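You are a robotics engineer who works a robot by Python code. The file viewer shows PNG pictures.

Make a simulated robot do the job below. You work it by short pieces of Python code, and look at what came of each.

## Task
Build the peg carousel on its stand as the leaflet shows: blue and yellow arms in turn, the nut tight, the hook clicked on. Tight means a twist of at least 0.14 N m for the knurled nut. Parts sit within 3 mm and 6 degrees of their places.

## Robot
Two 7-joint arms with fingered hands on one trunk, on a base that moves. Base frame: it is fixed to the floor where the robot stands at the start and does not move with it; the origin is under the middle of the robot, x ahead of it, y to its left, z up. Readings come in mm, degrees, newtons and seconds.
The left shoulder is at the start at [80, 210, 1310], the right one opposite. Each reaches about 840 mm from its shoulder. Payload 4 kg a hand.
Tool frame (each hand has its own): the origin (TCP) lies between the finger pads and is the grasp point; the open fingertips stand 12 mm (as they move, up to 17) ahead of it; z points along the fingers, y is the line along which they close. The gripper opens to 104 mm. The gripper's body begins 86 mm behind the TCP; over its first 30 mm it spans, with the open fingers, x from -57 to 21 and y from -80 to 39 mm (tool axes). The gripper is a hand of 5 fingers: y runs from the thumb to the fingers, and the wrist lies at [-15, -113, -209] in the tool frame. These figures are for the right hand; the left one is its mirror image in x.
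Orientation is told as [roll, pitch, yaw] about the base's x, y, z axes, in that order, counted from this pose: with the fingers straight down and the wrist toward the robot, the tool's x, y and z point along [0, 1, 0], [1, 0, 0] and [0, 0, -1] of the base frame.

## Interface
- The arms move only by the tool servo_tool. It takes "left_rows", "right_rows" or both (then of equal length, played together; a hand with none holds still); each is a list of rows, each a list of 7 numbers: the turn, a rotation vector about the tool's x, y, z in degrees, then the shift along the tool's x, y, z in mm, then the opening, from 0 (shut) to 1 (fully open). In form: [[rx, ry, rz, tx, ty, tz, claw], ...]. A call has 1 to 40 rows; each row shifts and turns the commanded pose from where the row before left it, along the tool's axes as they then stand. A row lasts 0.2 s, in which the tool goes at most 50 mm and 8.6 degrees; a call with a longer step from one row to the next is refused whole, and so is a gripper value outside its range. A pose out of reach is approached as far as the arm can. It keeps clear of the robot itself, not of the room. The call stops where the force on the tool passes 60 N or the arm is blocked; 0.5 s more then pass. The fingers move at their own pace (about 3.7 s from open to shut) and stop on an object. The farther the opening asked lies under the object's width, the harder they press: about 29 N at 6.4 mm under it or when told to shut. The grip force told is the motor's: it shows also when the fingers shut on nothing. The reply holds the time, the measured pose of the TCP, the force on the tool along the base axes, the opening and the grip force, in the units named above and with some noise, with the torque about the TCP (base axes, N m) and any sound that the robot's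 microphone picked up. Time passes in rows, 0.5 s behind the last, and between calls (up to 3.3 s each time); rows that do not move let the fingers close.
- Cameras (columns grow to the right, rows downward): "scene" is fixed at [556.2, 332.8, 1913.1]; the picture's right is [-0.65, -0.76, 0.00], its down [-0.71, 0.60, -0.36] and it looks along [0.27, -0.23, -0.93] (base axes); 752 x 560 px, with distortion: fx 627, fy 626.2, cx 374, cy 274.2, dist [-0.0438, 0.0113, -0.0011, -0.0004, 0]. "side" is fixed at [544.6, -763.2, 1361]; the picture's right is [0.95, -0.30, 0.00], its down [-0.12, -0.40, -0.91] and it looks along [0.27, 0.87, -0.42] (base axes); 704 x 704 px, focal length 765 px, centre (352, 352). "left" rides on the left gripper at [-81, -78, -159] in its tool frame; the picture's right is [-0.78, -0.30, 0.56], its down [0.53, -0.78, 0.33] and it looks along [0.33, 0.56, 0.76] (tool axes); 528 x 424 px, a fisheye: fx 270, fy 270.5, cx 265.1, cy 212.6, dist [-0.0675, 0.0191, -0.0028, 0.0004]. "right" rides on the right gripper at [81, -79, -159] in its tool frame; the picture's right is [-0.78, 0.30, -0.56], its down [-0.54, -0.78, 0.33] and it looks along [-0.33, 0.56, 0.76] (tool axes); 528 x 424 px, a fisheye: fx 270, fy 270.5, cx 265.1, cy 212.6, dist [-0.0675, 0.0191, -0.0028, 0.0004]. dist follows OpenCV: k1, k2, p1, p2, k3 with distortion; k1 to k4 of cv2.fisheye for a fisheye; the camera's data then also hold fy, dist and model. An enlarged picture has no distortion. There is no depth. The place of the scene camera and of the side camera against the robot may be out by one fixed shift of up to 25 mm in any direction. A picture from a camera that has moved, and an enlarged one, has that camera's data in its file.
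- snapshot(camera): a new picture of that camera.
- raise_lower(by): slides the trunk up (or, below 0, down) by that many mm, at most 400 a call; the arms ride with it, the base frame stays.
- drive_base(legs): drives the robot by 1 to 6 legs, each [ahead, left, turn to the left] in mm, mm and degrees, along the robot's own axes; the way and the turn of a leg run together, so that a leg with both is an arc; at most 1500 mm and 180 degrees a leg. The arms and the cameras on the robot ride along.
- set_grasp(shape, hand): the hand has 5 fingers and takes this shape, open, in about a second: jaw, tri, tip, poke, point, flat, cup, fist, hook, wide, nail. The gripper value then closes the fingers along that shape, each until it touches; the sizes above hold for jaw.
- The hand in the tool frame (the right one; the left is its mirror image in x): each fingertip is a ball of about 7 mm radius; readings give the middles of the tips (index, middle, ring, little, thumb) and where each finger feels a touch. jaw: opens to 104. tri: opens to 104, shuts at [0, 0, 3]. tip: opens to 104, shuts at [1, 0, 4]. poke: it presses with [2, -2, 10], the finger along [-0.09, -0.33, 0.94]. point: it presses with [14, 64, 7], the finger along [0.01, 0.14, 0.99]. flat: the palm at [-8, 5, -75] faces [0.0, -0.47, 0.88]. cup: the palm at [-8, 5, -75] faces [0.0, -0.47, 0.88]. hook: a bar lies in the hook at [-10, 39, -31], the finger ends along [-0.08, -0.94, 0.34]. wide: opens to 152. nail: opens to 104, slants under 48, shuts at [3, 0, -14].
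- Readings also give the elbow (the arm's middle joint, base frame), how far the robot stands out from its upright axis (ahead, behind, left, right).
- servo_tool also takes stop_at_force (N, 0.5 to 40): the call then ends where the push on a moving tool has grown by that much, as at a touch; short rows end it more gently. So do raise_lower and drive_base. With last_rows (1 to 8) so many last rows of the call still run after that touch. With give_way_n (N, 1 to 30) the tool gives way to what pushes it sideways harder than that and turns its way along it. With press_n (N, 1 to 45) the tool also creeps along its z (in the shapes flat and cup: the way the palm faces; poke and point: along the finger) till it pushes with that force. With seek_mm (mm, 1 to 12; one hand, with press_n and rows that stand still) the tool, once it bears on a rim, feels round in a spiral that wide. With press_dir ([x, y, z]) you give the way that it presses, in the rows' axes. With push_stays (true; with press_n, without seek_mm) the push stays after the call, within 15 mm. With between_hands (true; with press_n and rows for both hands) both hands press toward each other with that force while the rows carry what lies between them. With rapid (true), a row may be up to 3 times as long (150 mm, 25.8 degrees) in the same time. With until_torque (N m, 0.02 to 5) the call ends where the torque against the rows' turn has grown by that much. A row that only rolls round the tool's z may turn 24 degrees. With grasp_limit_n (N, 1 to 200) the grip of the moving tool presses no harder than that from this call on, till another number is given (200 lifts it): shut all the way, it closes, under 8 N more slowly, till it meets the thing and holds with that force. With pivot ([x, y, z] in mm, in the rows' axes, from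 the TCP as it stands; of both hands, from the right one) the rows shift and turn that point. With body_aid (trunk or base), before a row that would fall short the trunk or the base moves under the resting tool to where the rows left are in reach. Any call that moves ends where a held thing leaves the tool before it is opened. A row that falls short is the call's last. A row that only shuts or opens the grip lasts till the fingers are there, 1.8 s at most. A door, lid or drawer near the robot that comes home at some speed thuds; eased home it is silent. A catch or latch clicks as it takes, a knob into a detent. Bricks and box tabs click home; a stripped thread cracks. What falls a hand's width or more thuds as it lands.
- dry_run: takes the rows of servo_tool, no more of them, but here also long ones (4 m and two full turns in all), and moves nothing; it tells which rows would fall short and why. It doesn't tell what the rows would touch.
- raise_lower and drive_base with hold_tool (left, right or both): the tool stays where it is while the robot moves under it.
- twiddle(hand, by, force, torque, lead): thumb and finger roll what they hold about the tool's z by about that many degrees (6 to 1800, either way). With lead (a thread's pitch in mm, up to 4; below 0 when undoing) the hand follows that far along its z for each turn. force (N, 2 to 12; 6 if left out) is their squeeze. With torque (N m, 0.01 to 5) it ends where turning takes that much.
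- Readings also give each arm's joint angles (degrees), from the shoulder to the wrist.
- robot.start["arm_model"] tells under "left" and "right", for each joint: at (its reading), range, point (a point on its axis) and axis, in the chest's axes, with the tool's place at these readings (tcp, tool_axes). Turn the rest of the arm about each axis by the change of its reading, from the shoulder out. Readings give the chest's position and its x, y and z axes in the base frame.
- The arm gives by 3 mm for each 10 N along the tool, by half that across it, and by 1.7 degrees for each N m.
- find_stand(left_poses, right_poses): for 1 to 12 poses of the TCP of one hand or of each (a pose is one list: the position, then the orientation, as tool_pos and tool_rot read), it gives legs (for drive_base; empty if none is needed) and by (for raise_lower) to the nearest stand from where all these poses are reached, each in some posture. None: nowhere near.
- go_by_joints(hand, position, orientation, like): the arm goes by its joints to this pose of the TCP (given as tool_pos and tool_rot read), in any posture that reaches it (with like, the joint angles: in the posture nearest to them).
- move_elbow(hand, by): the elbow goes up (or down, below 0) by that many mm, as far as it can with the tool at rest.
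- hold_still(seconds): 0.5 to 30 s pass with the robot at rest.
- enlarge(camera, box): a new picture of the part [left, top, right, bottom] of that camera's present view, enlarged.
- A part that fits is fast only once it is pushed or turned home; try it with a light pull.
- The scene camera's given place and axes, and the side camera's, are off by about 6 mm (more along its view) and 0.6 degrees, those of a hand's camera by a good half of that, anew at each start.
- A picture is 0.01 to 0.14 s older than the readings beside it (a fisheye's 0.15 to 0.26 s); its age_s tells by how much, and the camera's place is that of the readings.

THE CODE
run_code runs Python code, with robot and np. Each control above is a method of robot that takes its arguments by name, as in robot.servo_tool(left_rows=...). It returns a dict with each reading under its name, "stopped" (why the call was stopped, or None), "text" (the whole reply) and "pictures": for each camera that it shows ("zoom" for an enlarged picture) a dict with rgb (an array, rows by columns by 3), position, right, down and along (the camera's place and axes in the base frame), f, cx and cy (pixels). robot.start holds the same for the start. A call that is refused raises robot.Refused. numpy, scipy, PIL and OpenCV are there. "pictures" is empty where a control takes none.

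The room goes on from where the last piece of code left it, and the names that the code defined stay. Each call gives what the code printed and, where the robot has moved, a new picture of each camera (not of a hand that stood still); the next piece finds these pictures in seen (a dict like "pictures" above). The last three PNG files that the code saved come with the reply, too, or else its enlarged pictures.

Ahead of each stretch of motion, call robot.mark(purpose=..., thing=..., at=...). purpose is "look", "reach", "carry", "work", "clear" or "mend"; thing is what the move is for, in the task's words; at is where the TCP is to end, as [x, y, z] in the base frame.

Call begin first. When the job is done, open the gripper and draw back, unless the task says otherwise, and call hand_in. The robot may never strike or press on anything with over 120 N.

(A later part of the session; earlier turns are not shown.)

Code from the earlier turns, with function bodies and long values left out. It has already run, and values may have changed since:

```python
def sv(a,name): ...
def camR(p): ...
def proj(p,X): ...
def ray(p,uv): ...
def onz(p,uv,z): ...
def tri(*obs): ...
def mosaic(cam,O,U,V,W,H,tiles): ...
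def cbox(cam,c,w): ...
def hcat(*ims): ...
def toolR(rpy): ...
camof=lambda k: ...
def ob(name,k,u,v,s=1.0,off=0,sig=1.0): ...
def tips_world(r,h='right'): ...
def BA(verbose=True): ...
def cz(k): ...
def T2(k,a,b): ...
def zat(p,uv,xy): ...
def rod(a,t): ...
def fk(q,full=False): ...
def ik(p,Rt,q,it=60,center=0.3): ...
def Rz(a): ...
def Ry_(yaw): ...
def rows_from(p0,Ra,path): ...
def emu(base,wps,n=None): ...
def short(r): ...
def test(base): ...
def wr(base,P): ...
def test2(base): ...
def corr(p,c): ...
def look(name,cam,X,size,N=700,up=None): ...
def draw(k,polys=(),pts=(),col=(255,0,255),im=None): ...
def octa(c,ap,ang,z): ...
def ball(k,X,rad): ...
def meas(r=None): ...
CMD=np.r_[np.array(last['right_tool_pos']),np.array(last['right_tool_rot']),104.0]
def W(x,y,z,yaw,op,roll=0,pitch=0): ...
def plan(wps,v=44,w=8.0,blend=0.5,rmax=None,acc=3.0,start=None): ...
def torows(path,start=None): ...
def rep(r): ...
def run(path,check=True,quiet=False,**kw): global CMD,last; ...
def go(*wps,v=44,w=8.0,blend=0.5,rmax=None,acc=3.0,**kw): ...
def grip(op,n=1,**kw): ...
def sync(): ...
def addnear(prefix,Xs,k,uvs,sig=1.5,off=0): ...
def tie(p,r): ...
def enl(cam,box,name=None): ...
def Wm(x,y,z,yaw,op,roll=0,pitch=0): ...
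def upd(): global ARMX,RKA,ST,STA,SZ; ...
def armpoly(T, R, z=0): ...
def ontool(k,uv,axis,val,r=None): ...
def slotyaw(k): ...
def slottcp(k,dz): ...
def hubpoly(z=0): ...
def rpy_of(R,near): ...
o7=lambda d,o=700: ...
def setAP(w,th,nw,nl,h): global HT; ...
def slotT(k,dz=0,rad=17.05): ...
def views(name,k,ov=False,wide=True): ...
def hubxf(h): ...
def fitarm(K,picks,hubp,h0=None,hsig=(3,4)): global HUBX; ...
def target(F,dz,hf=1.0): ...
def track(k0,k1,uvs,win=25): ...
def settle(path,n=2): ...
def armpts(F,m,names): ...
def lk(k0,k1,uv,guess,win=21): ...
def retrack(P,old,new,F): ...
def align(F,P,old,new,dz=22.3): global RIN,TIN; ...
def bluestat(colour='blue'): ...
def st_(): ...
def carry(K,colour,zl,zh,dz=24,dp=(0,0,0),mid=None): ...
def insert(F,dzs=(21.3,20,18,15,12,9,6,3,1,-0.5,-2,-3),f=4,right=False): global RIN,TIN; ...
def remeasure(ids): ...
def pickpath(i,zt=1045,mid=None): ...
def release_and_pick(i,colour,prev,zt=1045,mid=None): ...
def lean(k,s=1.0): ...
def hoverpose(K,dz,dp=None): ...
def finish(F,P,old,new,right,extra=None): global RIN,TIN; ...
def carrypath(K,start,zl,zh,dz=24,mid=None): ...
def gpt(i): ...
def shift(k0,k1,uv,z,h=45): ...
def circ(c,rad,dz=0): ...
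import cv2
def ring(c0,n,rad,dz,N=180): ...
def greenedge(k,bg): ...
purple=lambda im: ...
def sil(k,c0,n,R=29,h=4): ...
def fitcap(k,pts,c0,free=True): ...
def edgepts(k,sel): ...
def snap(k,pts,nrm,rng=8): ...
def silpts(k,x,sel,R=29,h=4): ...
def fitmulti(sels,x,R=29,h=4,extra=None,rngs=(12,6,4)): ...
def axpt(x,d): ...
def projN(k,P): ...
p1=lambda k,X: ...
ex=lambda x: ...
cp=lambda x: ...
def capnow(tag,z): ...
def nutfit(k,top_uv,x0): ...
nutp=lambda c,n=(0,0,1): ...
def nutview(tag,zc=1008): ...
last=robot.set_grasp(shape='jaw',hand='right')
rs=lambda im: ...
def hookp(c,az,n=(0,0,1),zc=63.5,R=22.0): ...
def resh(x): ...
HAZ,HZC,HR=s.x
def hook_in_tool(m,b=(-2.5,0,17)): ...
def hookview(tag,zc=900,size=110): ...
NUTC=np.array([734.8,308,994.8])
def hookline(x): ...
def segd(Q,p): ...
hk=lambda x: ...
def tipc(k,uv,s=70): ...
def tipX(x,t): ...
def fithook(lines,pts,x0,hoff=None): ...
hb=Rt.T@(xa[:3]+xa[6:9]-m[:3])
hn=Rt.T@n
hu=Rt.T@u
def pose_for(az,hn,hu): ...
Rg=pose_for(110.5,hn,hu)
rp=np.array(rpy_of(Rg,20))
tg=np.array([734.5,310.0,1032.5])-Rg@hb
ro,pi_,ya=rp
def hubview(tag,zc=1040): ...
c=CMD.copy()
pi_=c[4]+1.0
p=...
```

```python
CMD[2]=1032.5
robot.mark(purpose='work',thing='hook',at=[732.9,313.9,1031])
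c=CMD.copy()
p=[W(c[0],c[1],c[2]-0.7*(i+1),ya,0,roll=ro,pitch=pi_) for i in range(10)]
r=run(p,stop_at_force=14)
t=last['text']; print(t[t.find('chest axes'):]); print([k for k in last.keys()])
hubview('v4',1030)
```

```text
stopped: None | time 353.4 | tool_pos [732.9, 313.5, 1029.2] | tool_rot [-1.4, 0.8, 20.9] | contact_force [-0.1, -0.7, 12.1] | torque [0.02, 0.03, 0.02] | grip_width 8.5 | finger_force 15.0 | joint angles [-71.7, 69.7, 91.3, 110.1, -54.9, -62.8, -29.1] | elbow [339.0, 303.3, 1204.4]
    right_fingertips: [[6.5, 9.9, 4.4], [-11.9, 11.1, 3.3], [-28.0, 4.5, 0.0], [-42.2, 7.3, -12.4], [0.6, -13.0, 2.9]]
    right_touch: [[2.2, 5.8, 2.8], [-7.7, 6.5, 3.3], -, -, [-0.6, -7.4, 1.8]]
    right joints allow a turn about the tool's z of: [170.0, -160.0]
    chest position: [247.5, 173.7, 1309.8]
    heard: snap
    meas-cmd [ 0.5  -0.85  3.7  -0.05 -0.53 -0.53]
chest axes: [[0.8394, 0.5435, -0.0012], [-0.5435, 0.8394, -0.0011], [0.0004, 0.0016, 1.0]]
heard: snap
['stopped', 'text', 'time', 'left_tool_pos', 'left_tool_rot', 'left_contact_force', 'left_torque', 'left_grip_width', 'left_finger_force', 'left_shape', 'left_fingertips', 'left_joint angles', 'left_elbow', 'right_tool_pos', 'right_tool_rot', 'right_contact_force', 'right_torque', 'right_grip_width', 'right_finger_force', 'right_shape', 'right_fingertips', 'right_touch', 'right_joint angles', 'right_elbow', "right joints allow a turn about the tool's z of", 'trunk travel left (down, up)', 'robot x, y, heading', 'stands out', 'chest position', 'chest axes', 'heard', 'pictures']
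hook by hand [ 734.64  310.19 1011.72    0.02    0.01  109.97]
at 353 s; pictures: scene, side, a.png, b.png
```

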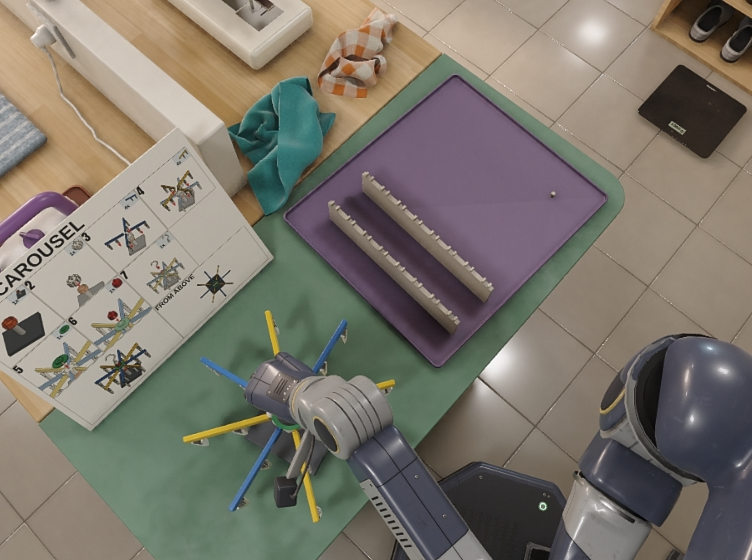

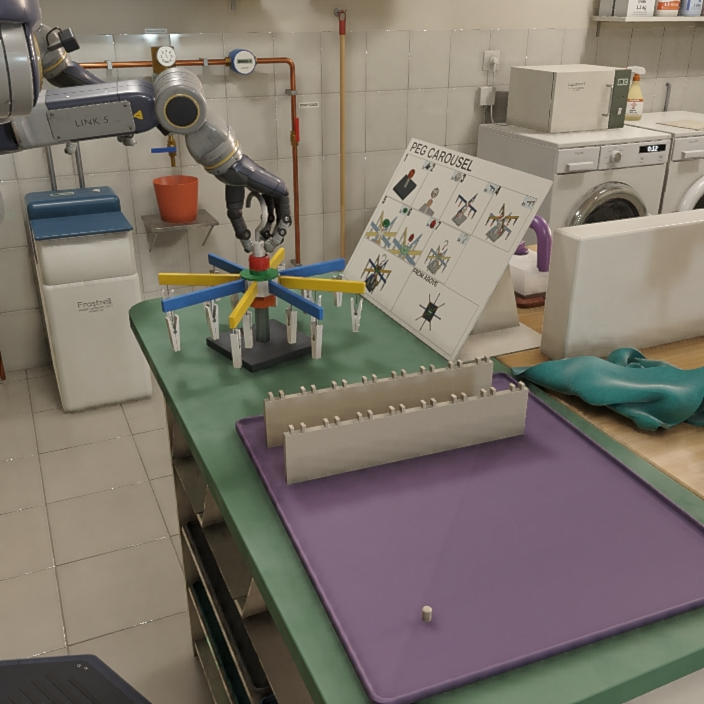

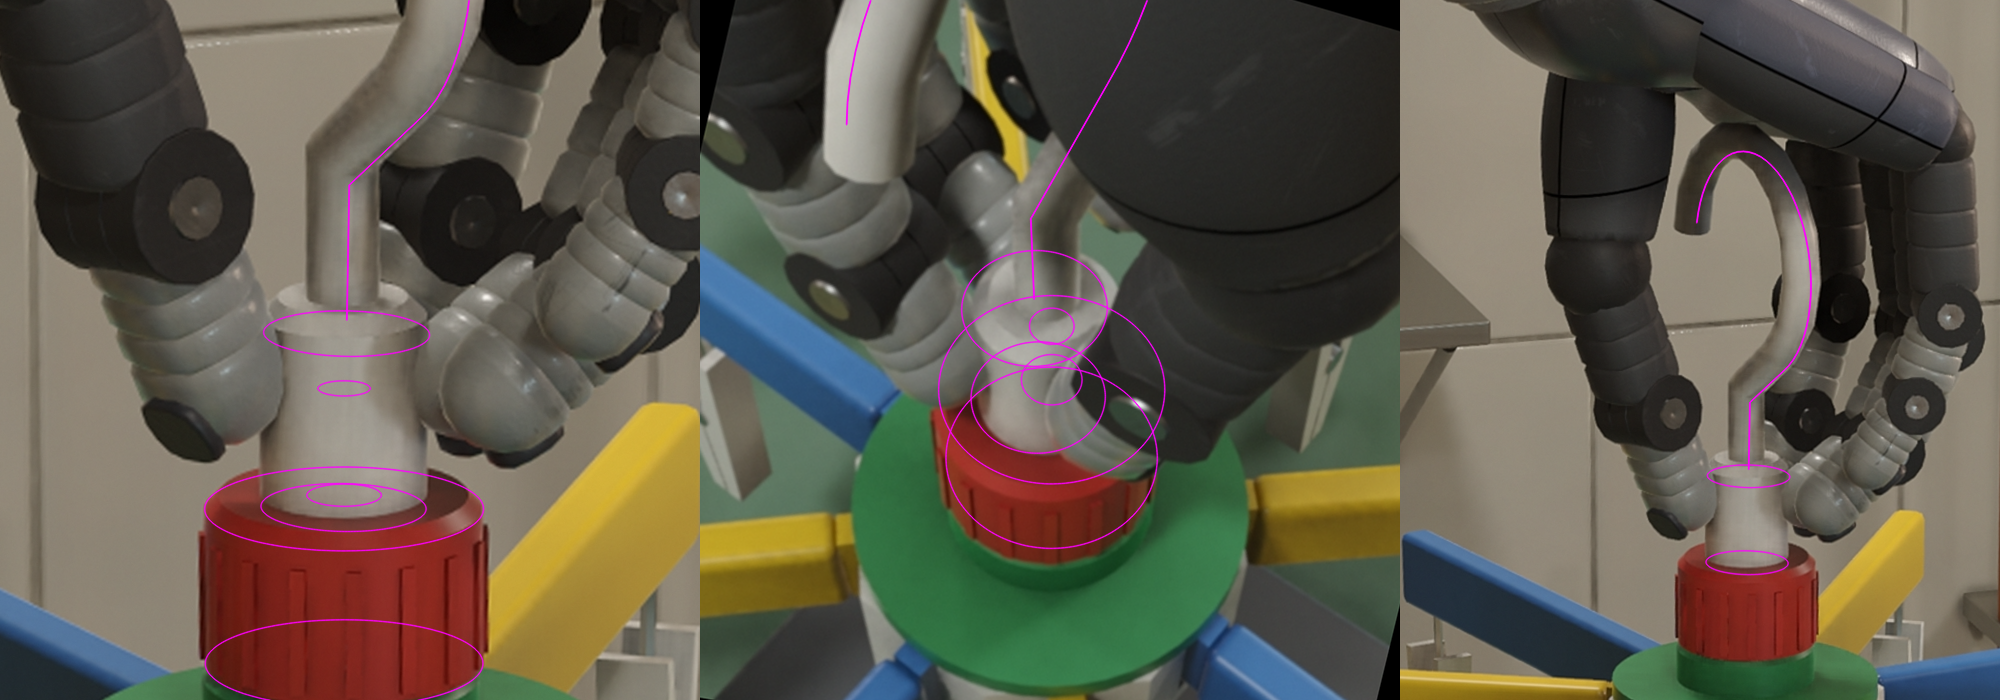

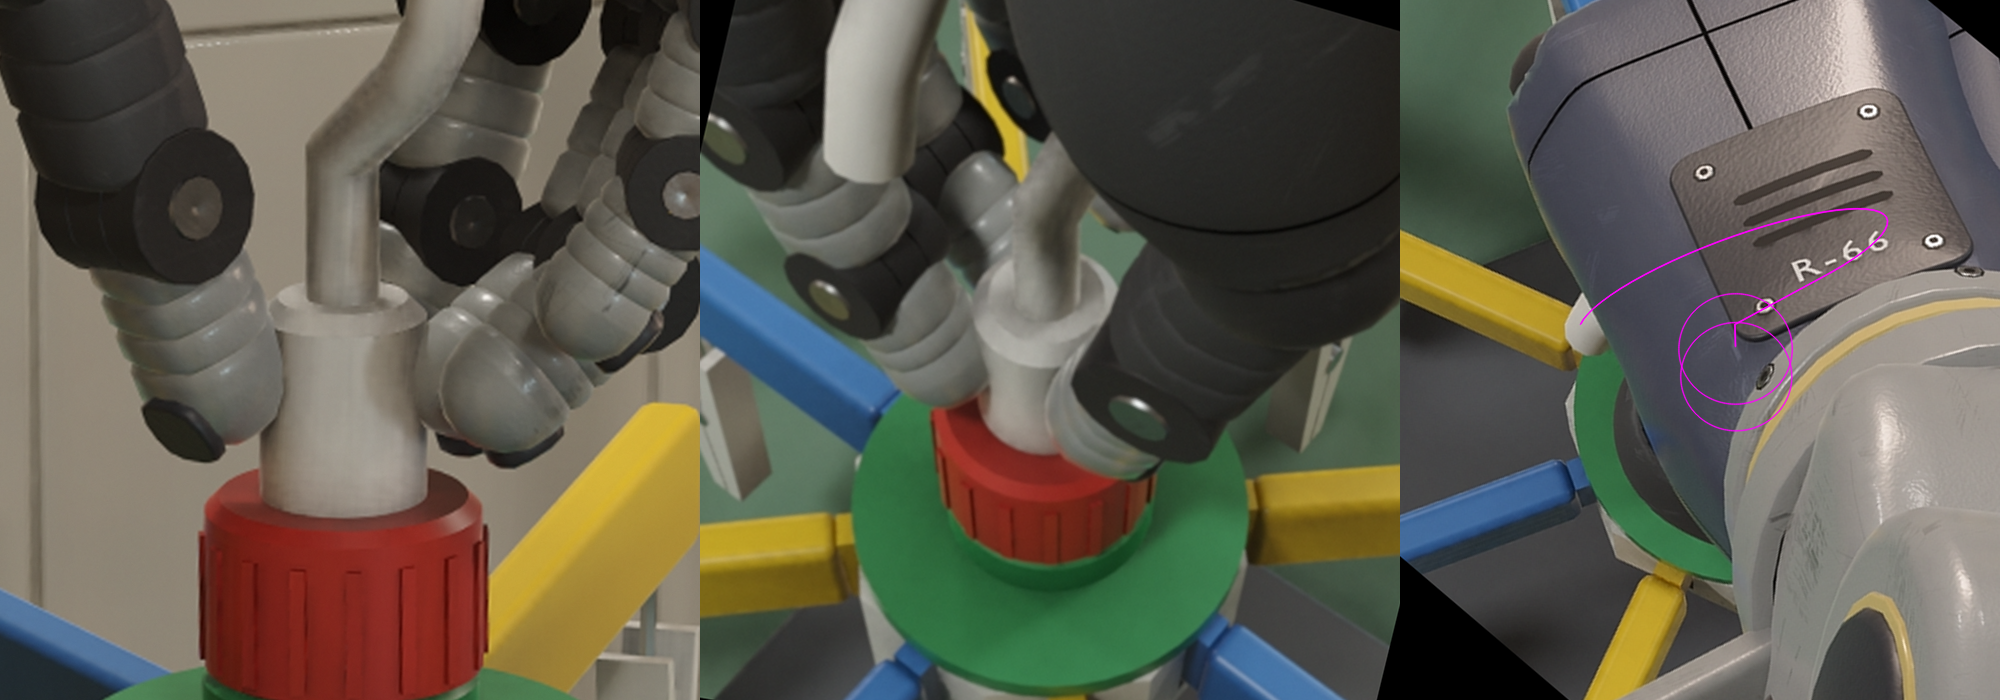

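```python
look('w0','side',(735,308,990),110)
c=CMD.copy()
p=[W(c[0],c[1],z,ya,0,roll=ro,pitch=pi_) for z in (1027,1029,1031,1032.3,1033.2,1034,1034,1034,1034)]
r=run(p)
look('w1','side',(735,308,990),110)
sv(hcat(draw('w0_sd'),draw('w1_sd')),'a.png')
```

```text
stopped: None | time 355.3 | tool_pos [734.2, 312.3, 1033.1] | tool_rot [-1.4, 1.3, 21.0] | contact_force [-0.8, 0.2, -2.3] | torque [0.01, 0.02, 0.0] | grip_width 7.0 | finger_force 13.9 | joint angles [-71.5, 70.1, 90.7, 110.4, -55.4, -63.7, -29.3] | elbow [339.2, 305.5, 1207.5]
    right_mean force: [-0.13, 0.13, -2.83]
    right_fingertips: [[6.5, 9.9, 4.4], [-9.6, 11.3, 4.1], [-28.0, 4.5, 0.0], [-42.2, 7.3, -12.4], [0.1, -13.7, 2.7]]
    right_touch: [[2.5, 6.2, 4.3], [-7.8, 8.5, 4.2], -, -, [-0.5, -7.6, 2.6]]
    right joints allow a turn about the tool's z of: [170.0, -160.0]
    chest position: [250.5, 174.2, 1310.9]
    meas-cmd [ 1.8  -2.05 -0.9  -0.05 -0.03 -0.43]
at 355 s; pictures: scene, side, a.png
```

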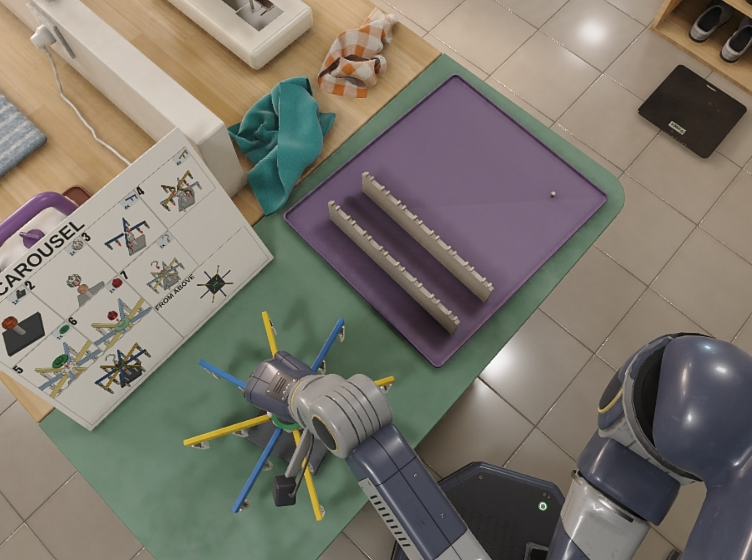

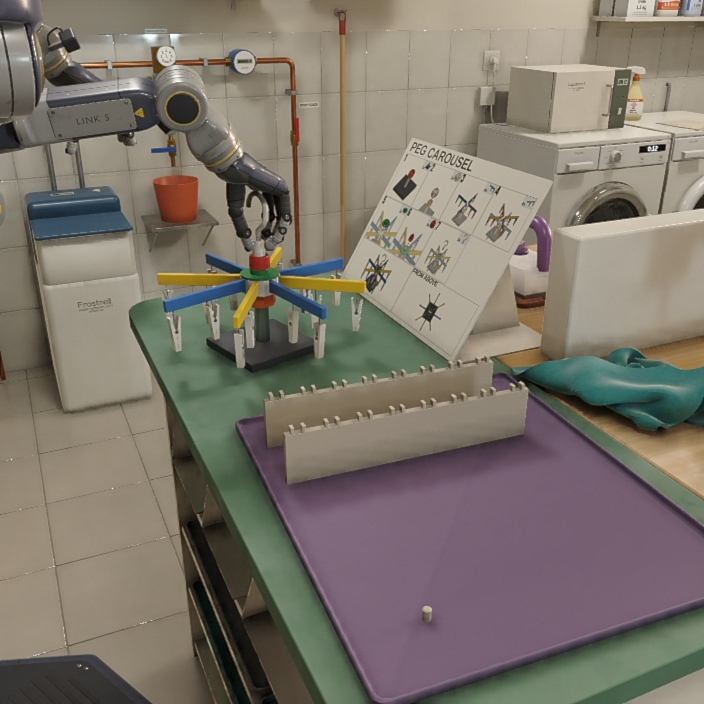

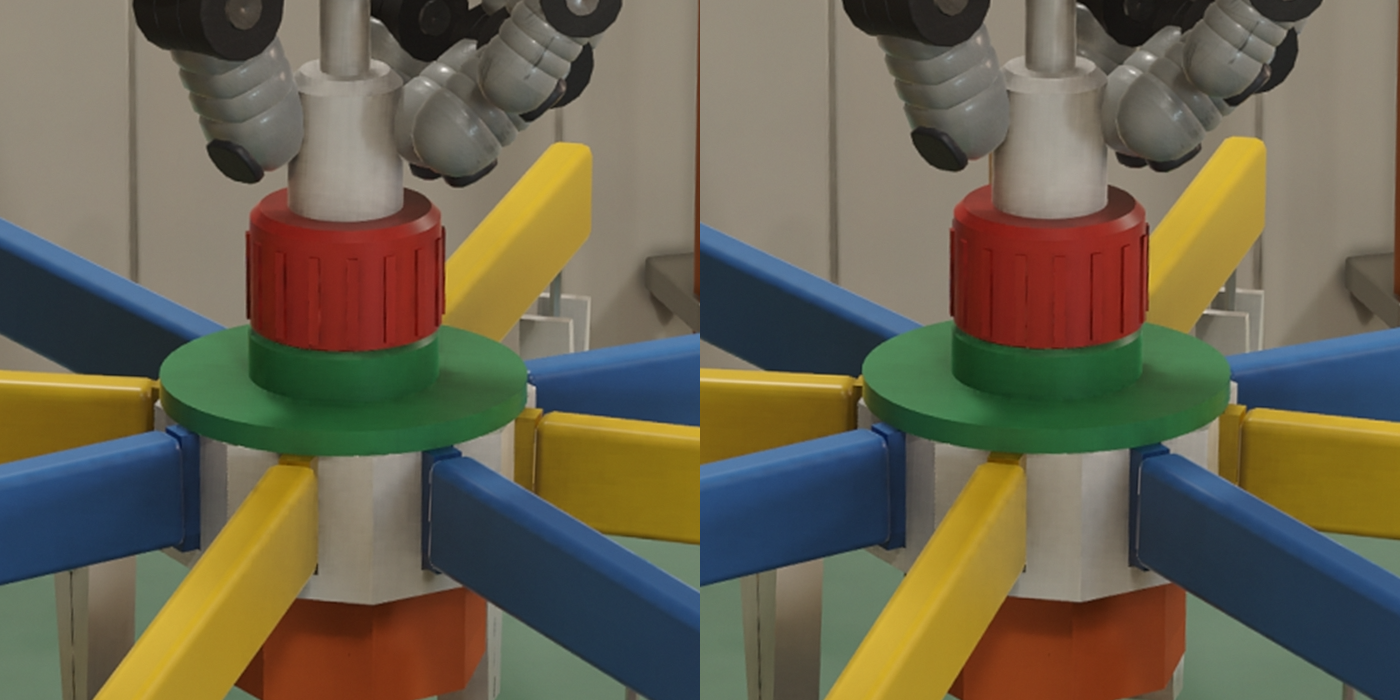

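```python
look('w2','side',(735,308,1065),110); look('w2','scene',(735,308,982),360); look('w3','scene',(735,320,1070),110)
HB=np.array([734.8,308,1014.2])
sv(hcat(draw('w2_sd',polys=hookp(HB,111,zc=HZC,R=HR)),draw('w2_sc'),draw('w3_sc',polys=hookp(HB+[.4,0,0],111,zc=HZC,R=HR)))[:,:2000],'a.png')
```

```text
at 355 s; pictures: a.png
```

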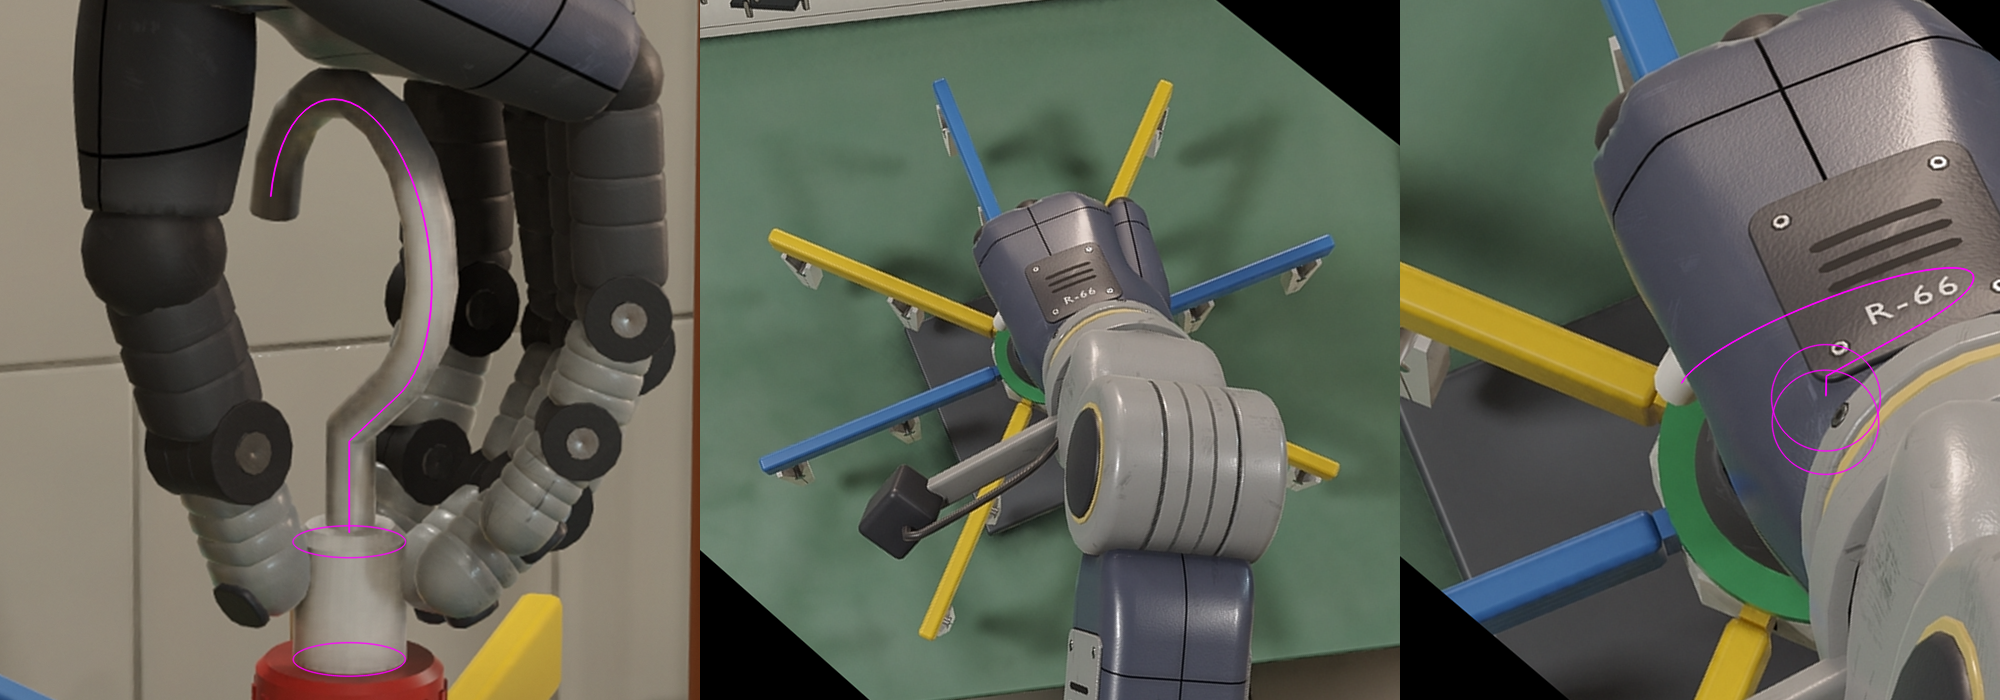

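```python
c=CMD.copy()
r=run([W(c[0],c[1],z,ya,0,roll=ro,pitch=pi_) for z in (1033,1032,1031.6)],quiet=True); print(last['right_contact_force'],last['right_tool_pos'])
robot.mark(purpose='clear',thing='hook',at=[715,70,1170])
r=grip(52,1)
c=CMD.copy()
r=go(W(c[0]+1,c[1]-1,1150,ya,70),W(715,70,1170,8,104),v=36)
print(last.get('heard'))
look('z1','scene',(735,308,982),380); look('z1','side',(735,308,990),360); look('z2','side',(735,308,1020),200); look('z2','scene',(735,308,1020),110)
sv(hcat(draw('z1_sc'),draw('z1_sd')),'a.png')
HB=np.array([734.6,308,1013.9])
sv(hcat(draw('z2_sc',polys=hookp(HB,111,zc=HZC,R=HR)),draw('z2_sd',polys=hookp(HB,111,zc=HZC,R=HR))),'b.png')
```

```text
[0.7, -0.2, -0.1] [733.5, 312.8, 1033.2]
stopped: None | time 357.6 | tool_pos [733.3, 312.8, 1032.9] | tool_rot [-1.4, 1.2, 21.0] | contact_force [-1.1, 0.0, 0.2] | torque [-0.01, -0.01, -0.03] | grip_width 51.0 | finger_force 0.0 | joint angles [-71.7, 69.9, 90.9, 110.4, -55.3, -63.5, -29.2] | elbow [337.9, 308.5, 1206.5]
    right_mean force: [0.04, -0.09, 0.13]
    right_fingertips: [[6.2, 33.5, 3.5], [-11.1, 33.3, 4.3], [-28.0, 34.5, -0.3], [-43.2, 36.5, -12.1], [-0.3, -34.2, 3.1]]
    right joints allow a turn about the tool's z of: [170.0, -160.0]
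    chest position: [250.2, 174.1, 1310.9]
    meas-cmd [ 0.9  -1.55  1.3  -0.05 -0.13 -0.43]
stopped: None | time 360.7 | tool_pos [714.4, 69.2, 1170.0] | tool_rot [-0.2, 0.1, 7.6] | contact_force [-0.1, 0.4, 0.4] | torque [0.0, 0.02, -0.03] | grip_width 98.2 | finger_force 0.1 | joint angles [-35.5, 96.6, 68.2, 136.1, -74.3, -91.0, -74.8] | elbow [521.4, 323.5, 1336.0]
    right_fingertips: [[5.9, 56.2, 3.7], [-10.3, 59.0, 3.3], [-27.8, 59.7, 1.2], [-42.8, 56.4, -18.2], [0.7, -58.9, 2.1]]
    right joints allow a turn about the tool's z of: [190.0, -70.0]
    chest position: [250.6, 173.7, 1310.4]
    meas-cmd [-0.6 -0.8  0.  -0.2  0.1 -0.4]
None
at 361 s; pictures: scene, right, side, a.png, b.png
```

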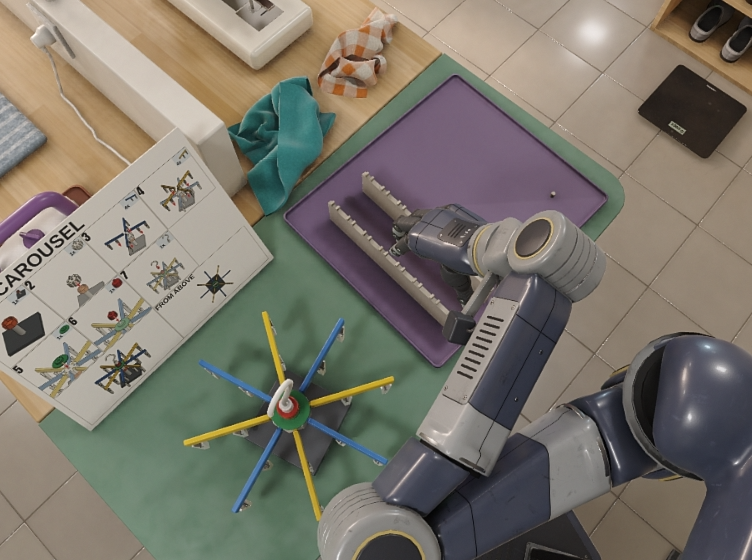

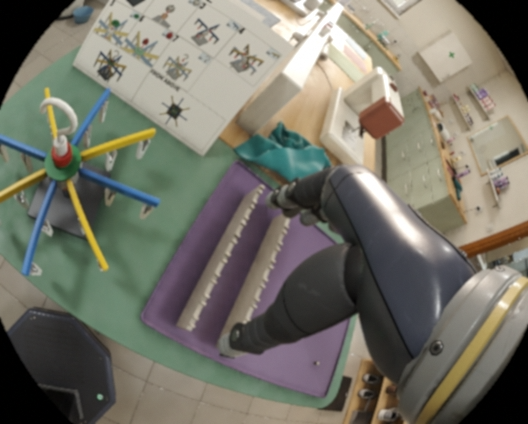

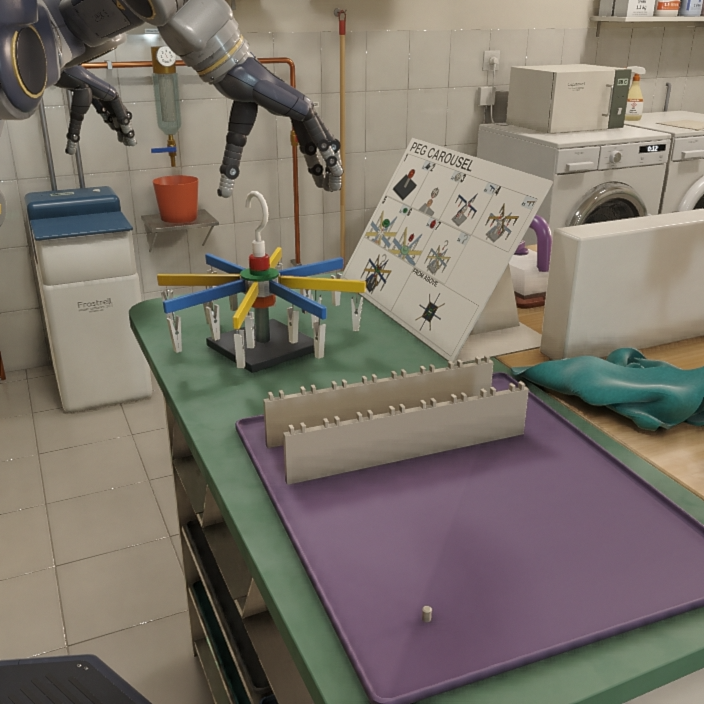

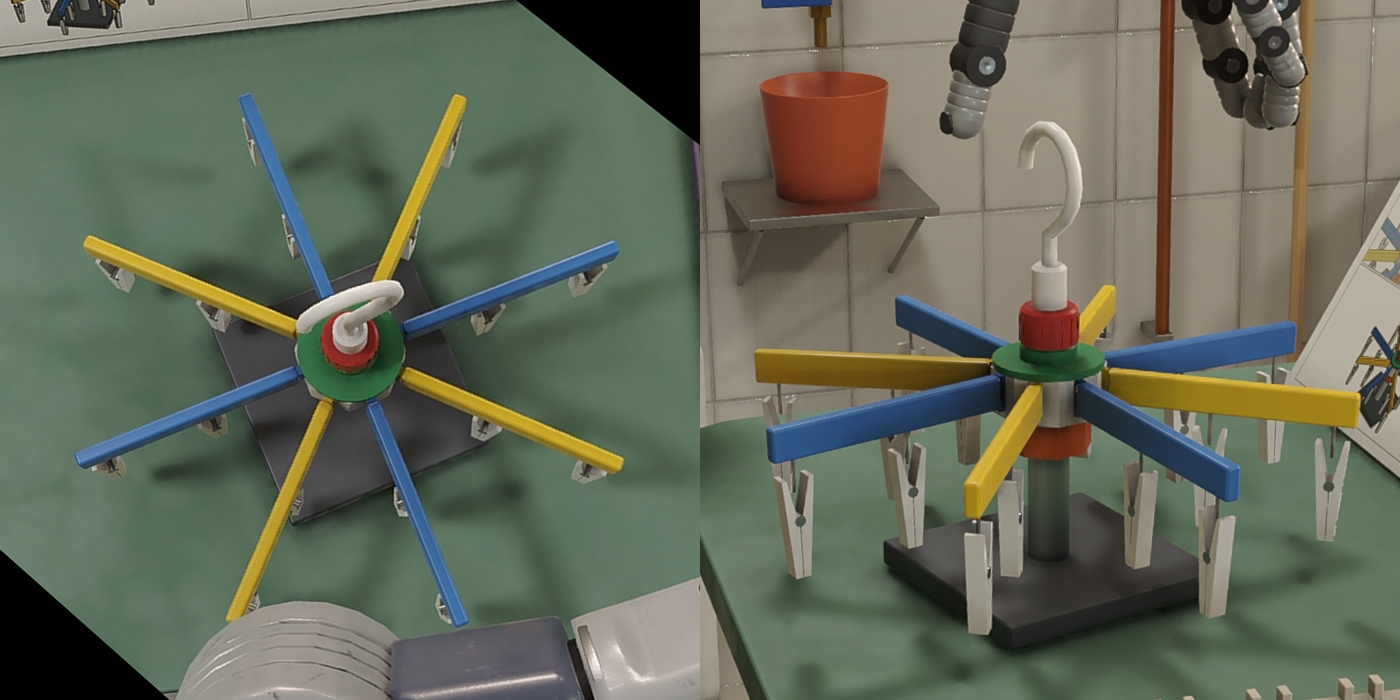

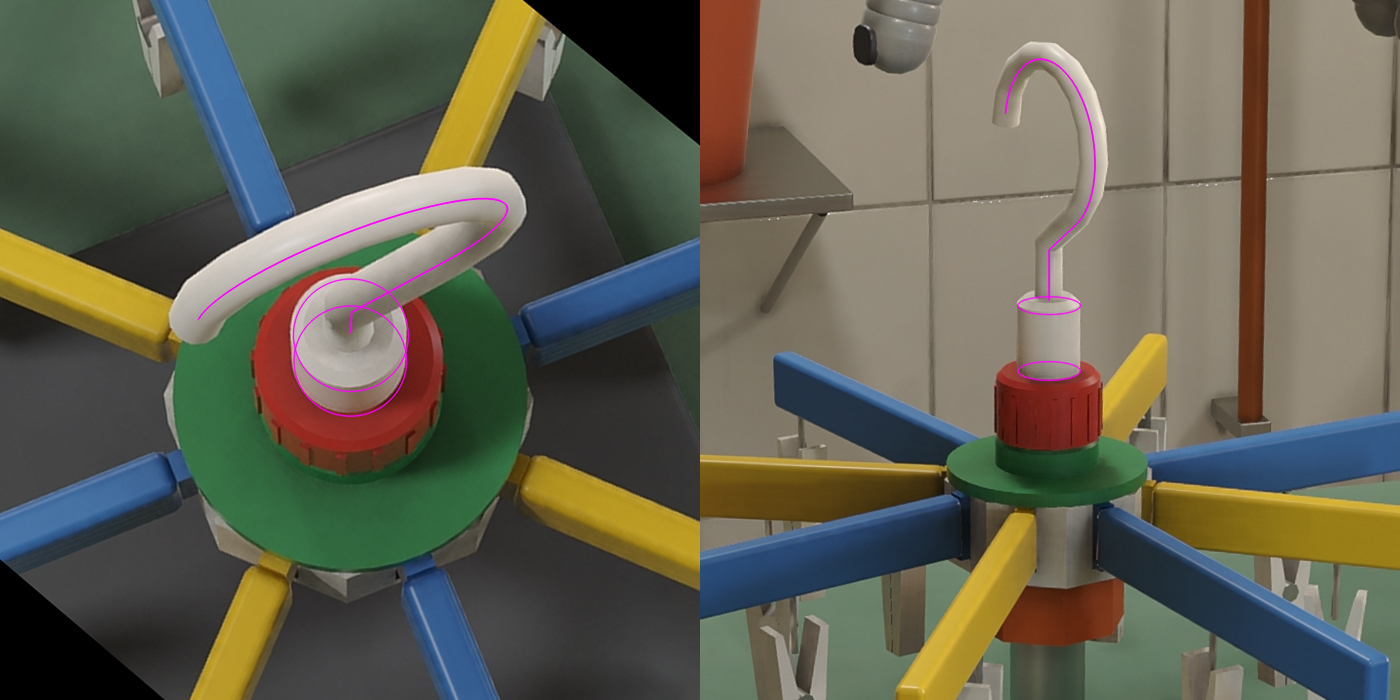

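```python
look('w9','side',(735,308,990),110)
sv(hcat(draw('w0_sd'),draw('w9_sd')),'a.png')
a=cv2.cvtColor(draw('w0_sd'),cv2.COLOR_RGB2GRAY).astype(np.float32); b=cv2.cvtColor(draw('w9_sd'),cv2.COLOR_RGB2GRAY).astype(np.float32)
for nme,(y0,y1) in dict(collar=(205,232),nut=(335,362),cap=(440,468)).items():
    e=[y0+np.abs(np.diff(im[y0:y1,338:356].mean(1))).argmax() for im in (a,b)]
    print(nme,e,'mm',round((e[0]-e[1])*110/700,2))
```

```text
collar [np.int64(221), np.int64(221)] mm 0.0
nut [np.int64(351), np.int64(349)] mm 0.31
cap [np.int64(455), np.int64(456)] mm -0.16
at 361 s; pictures: a.png
```

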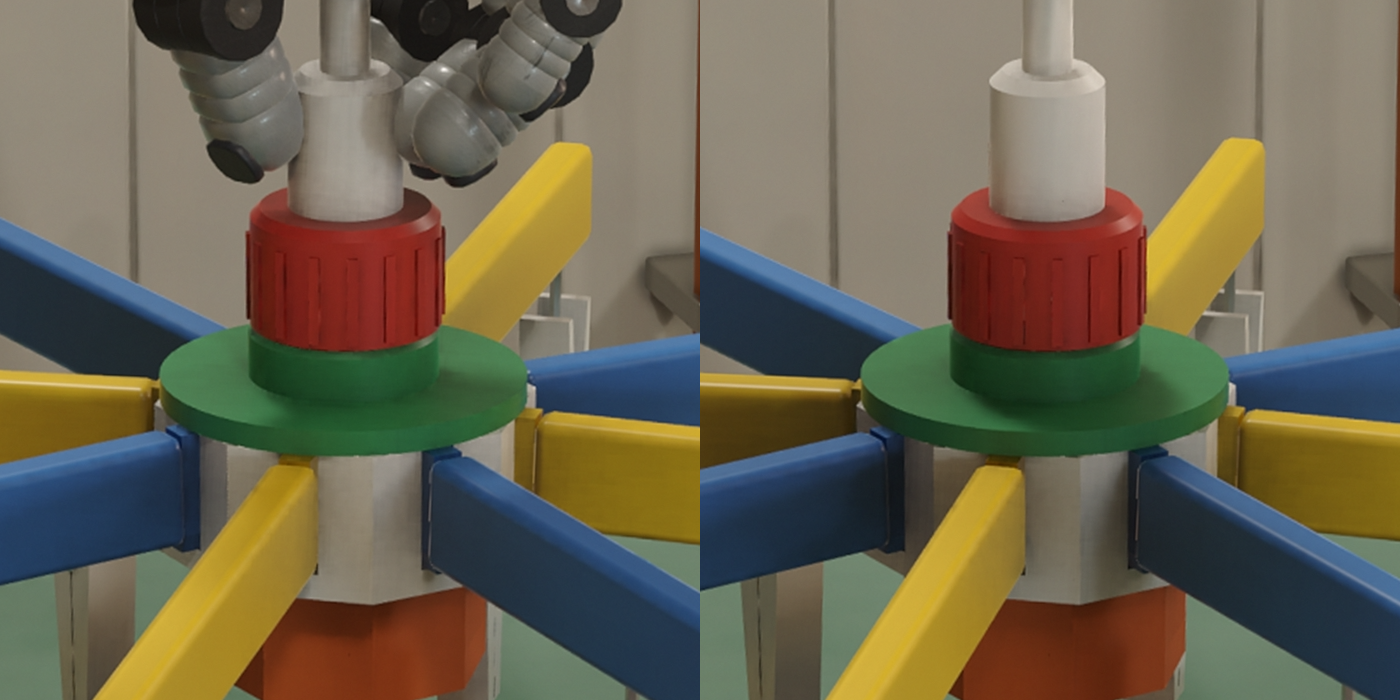

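Request:
hand_in()

```text
Handed in.
```

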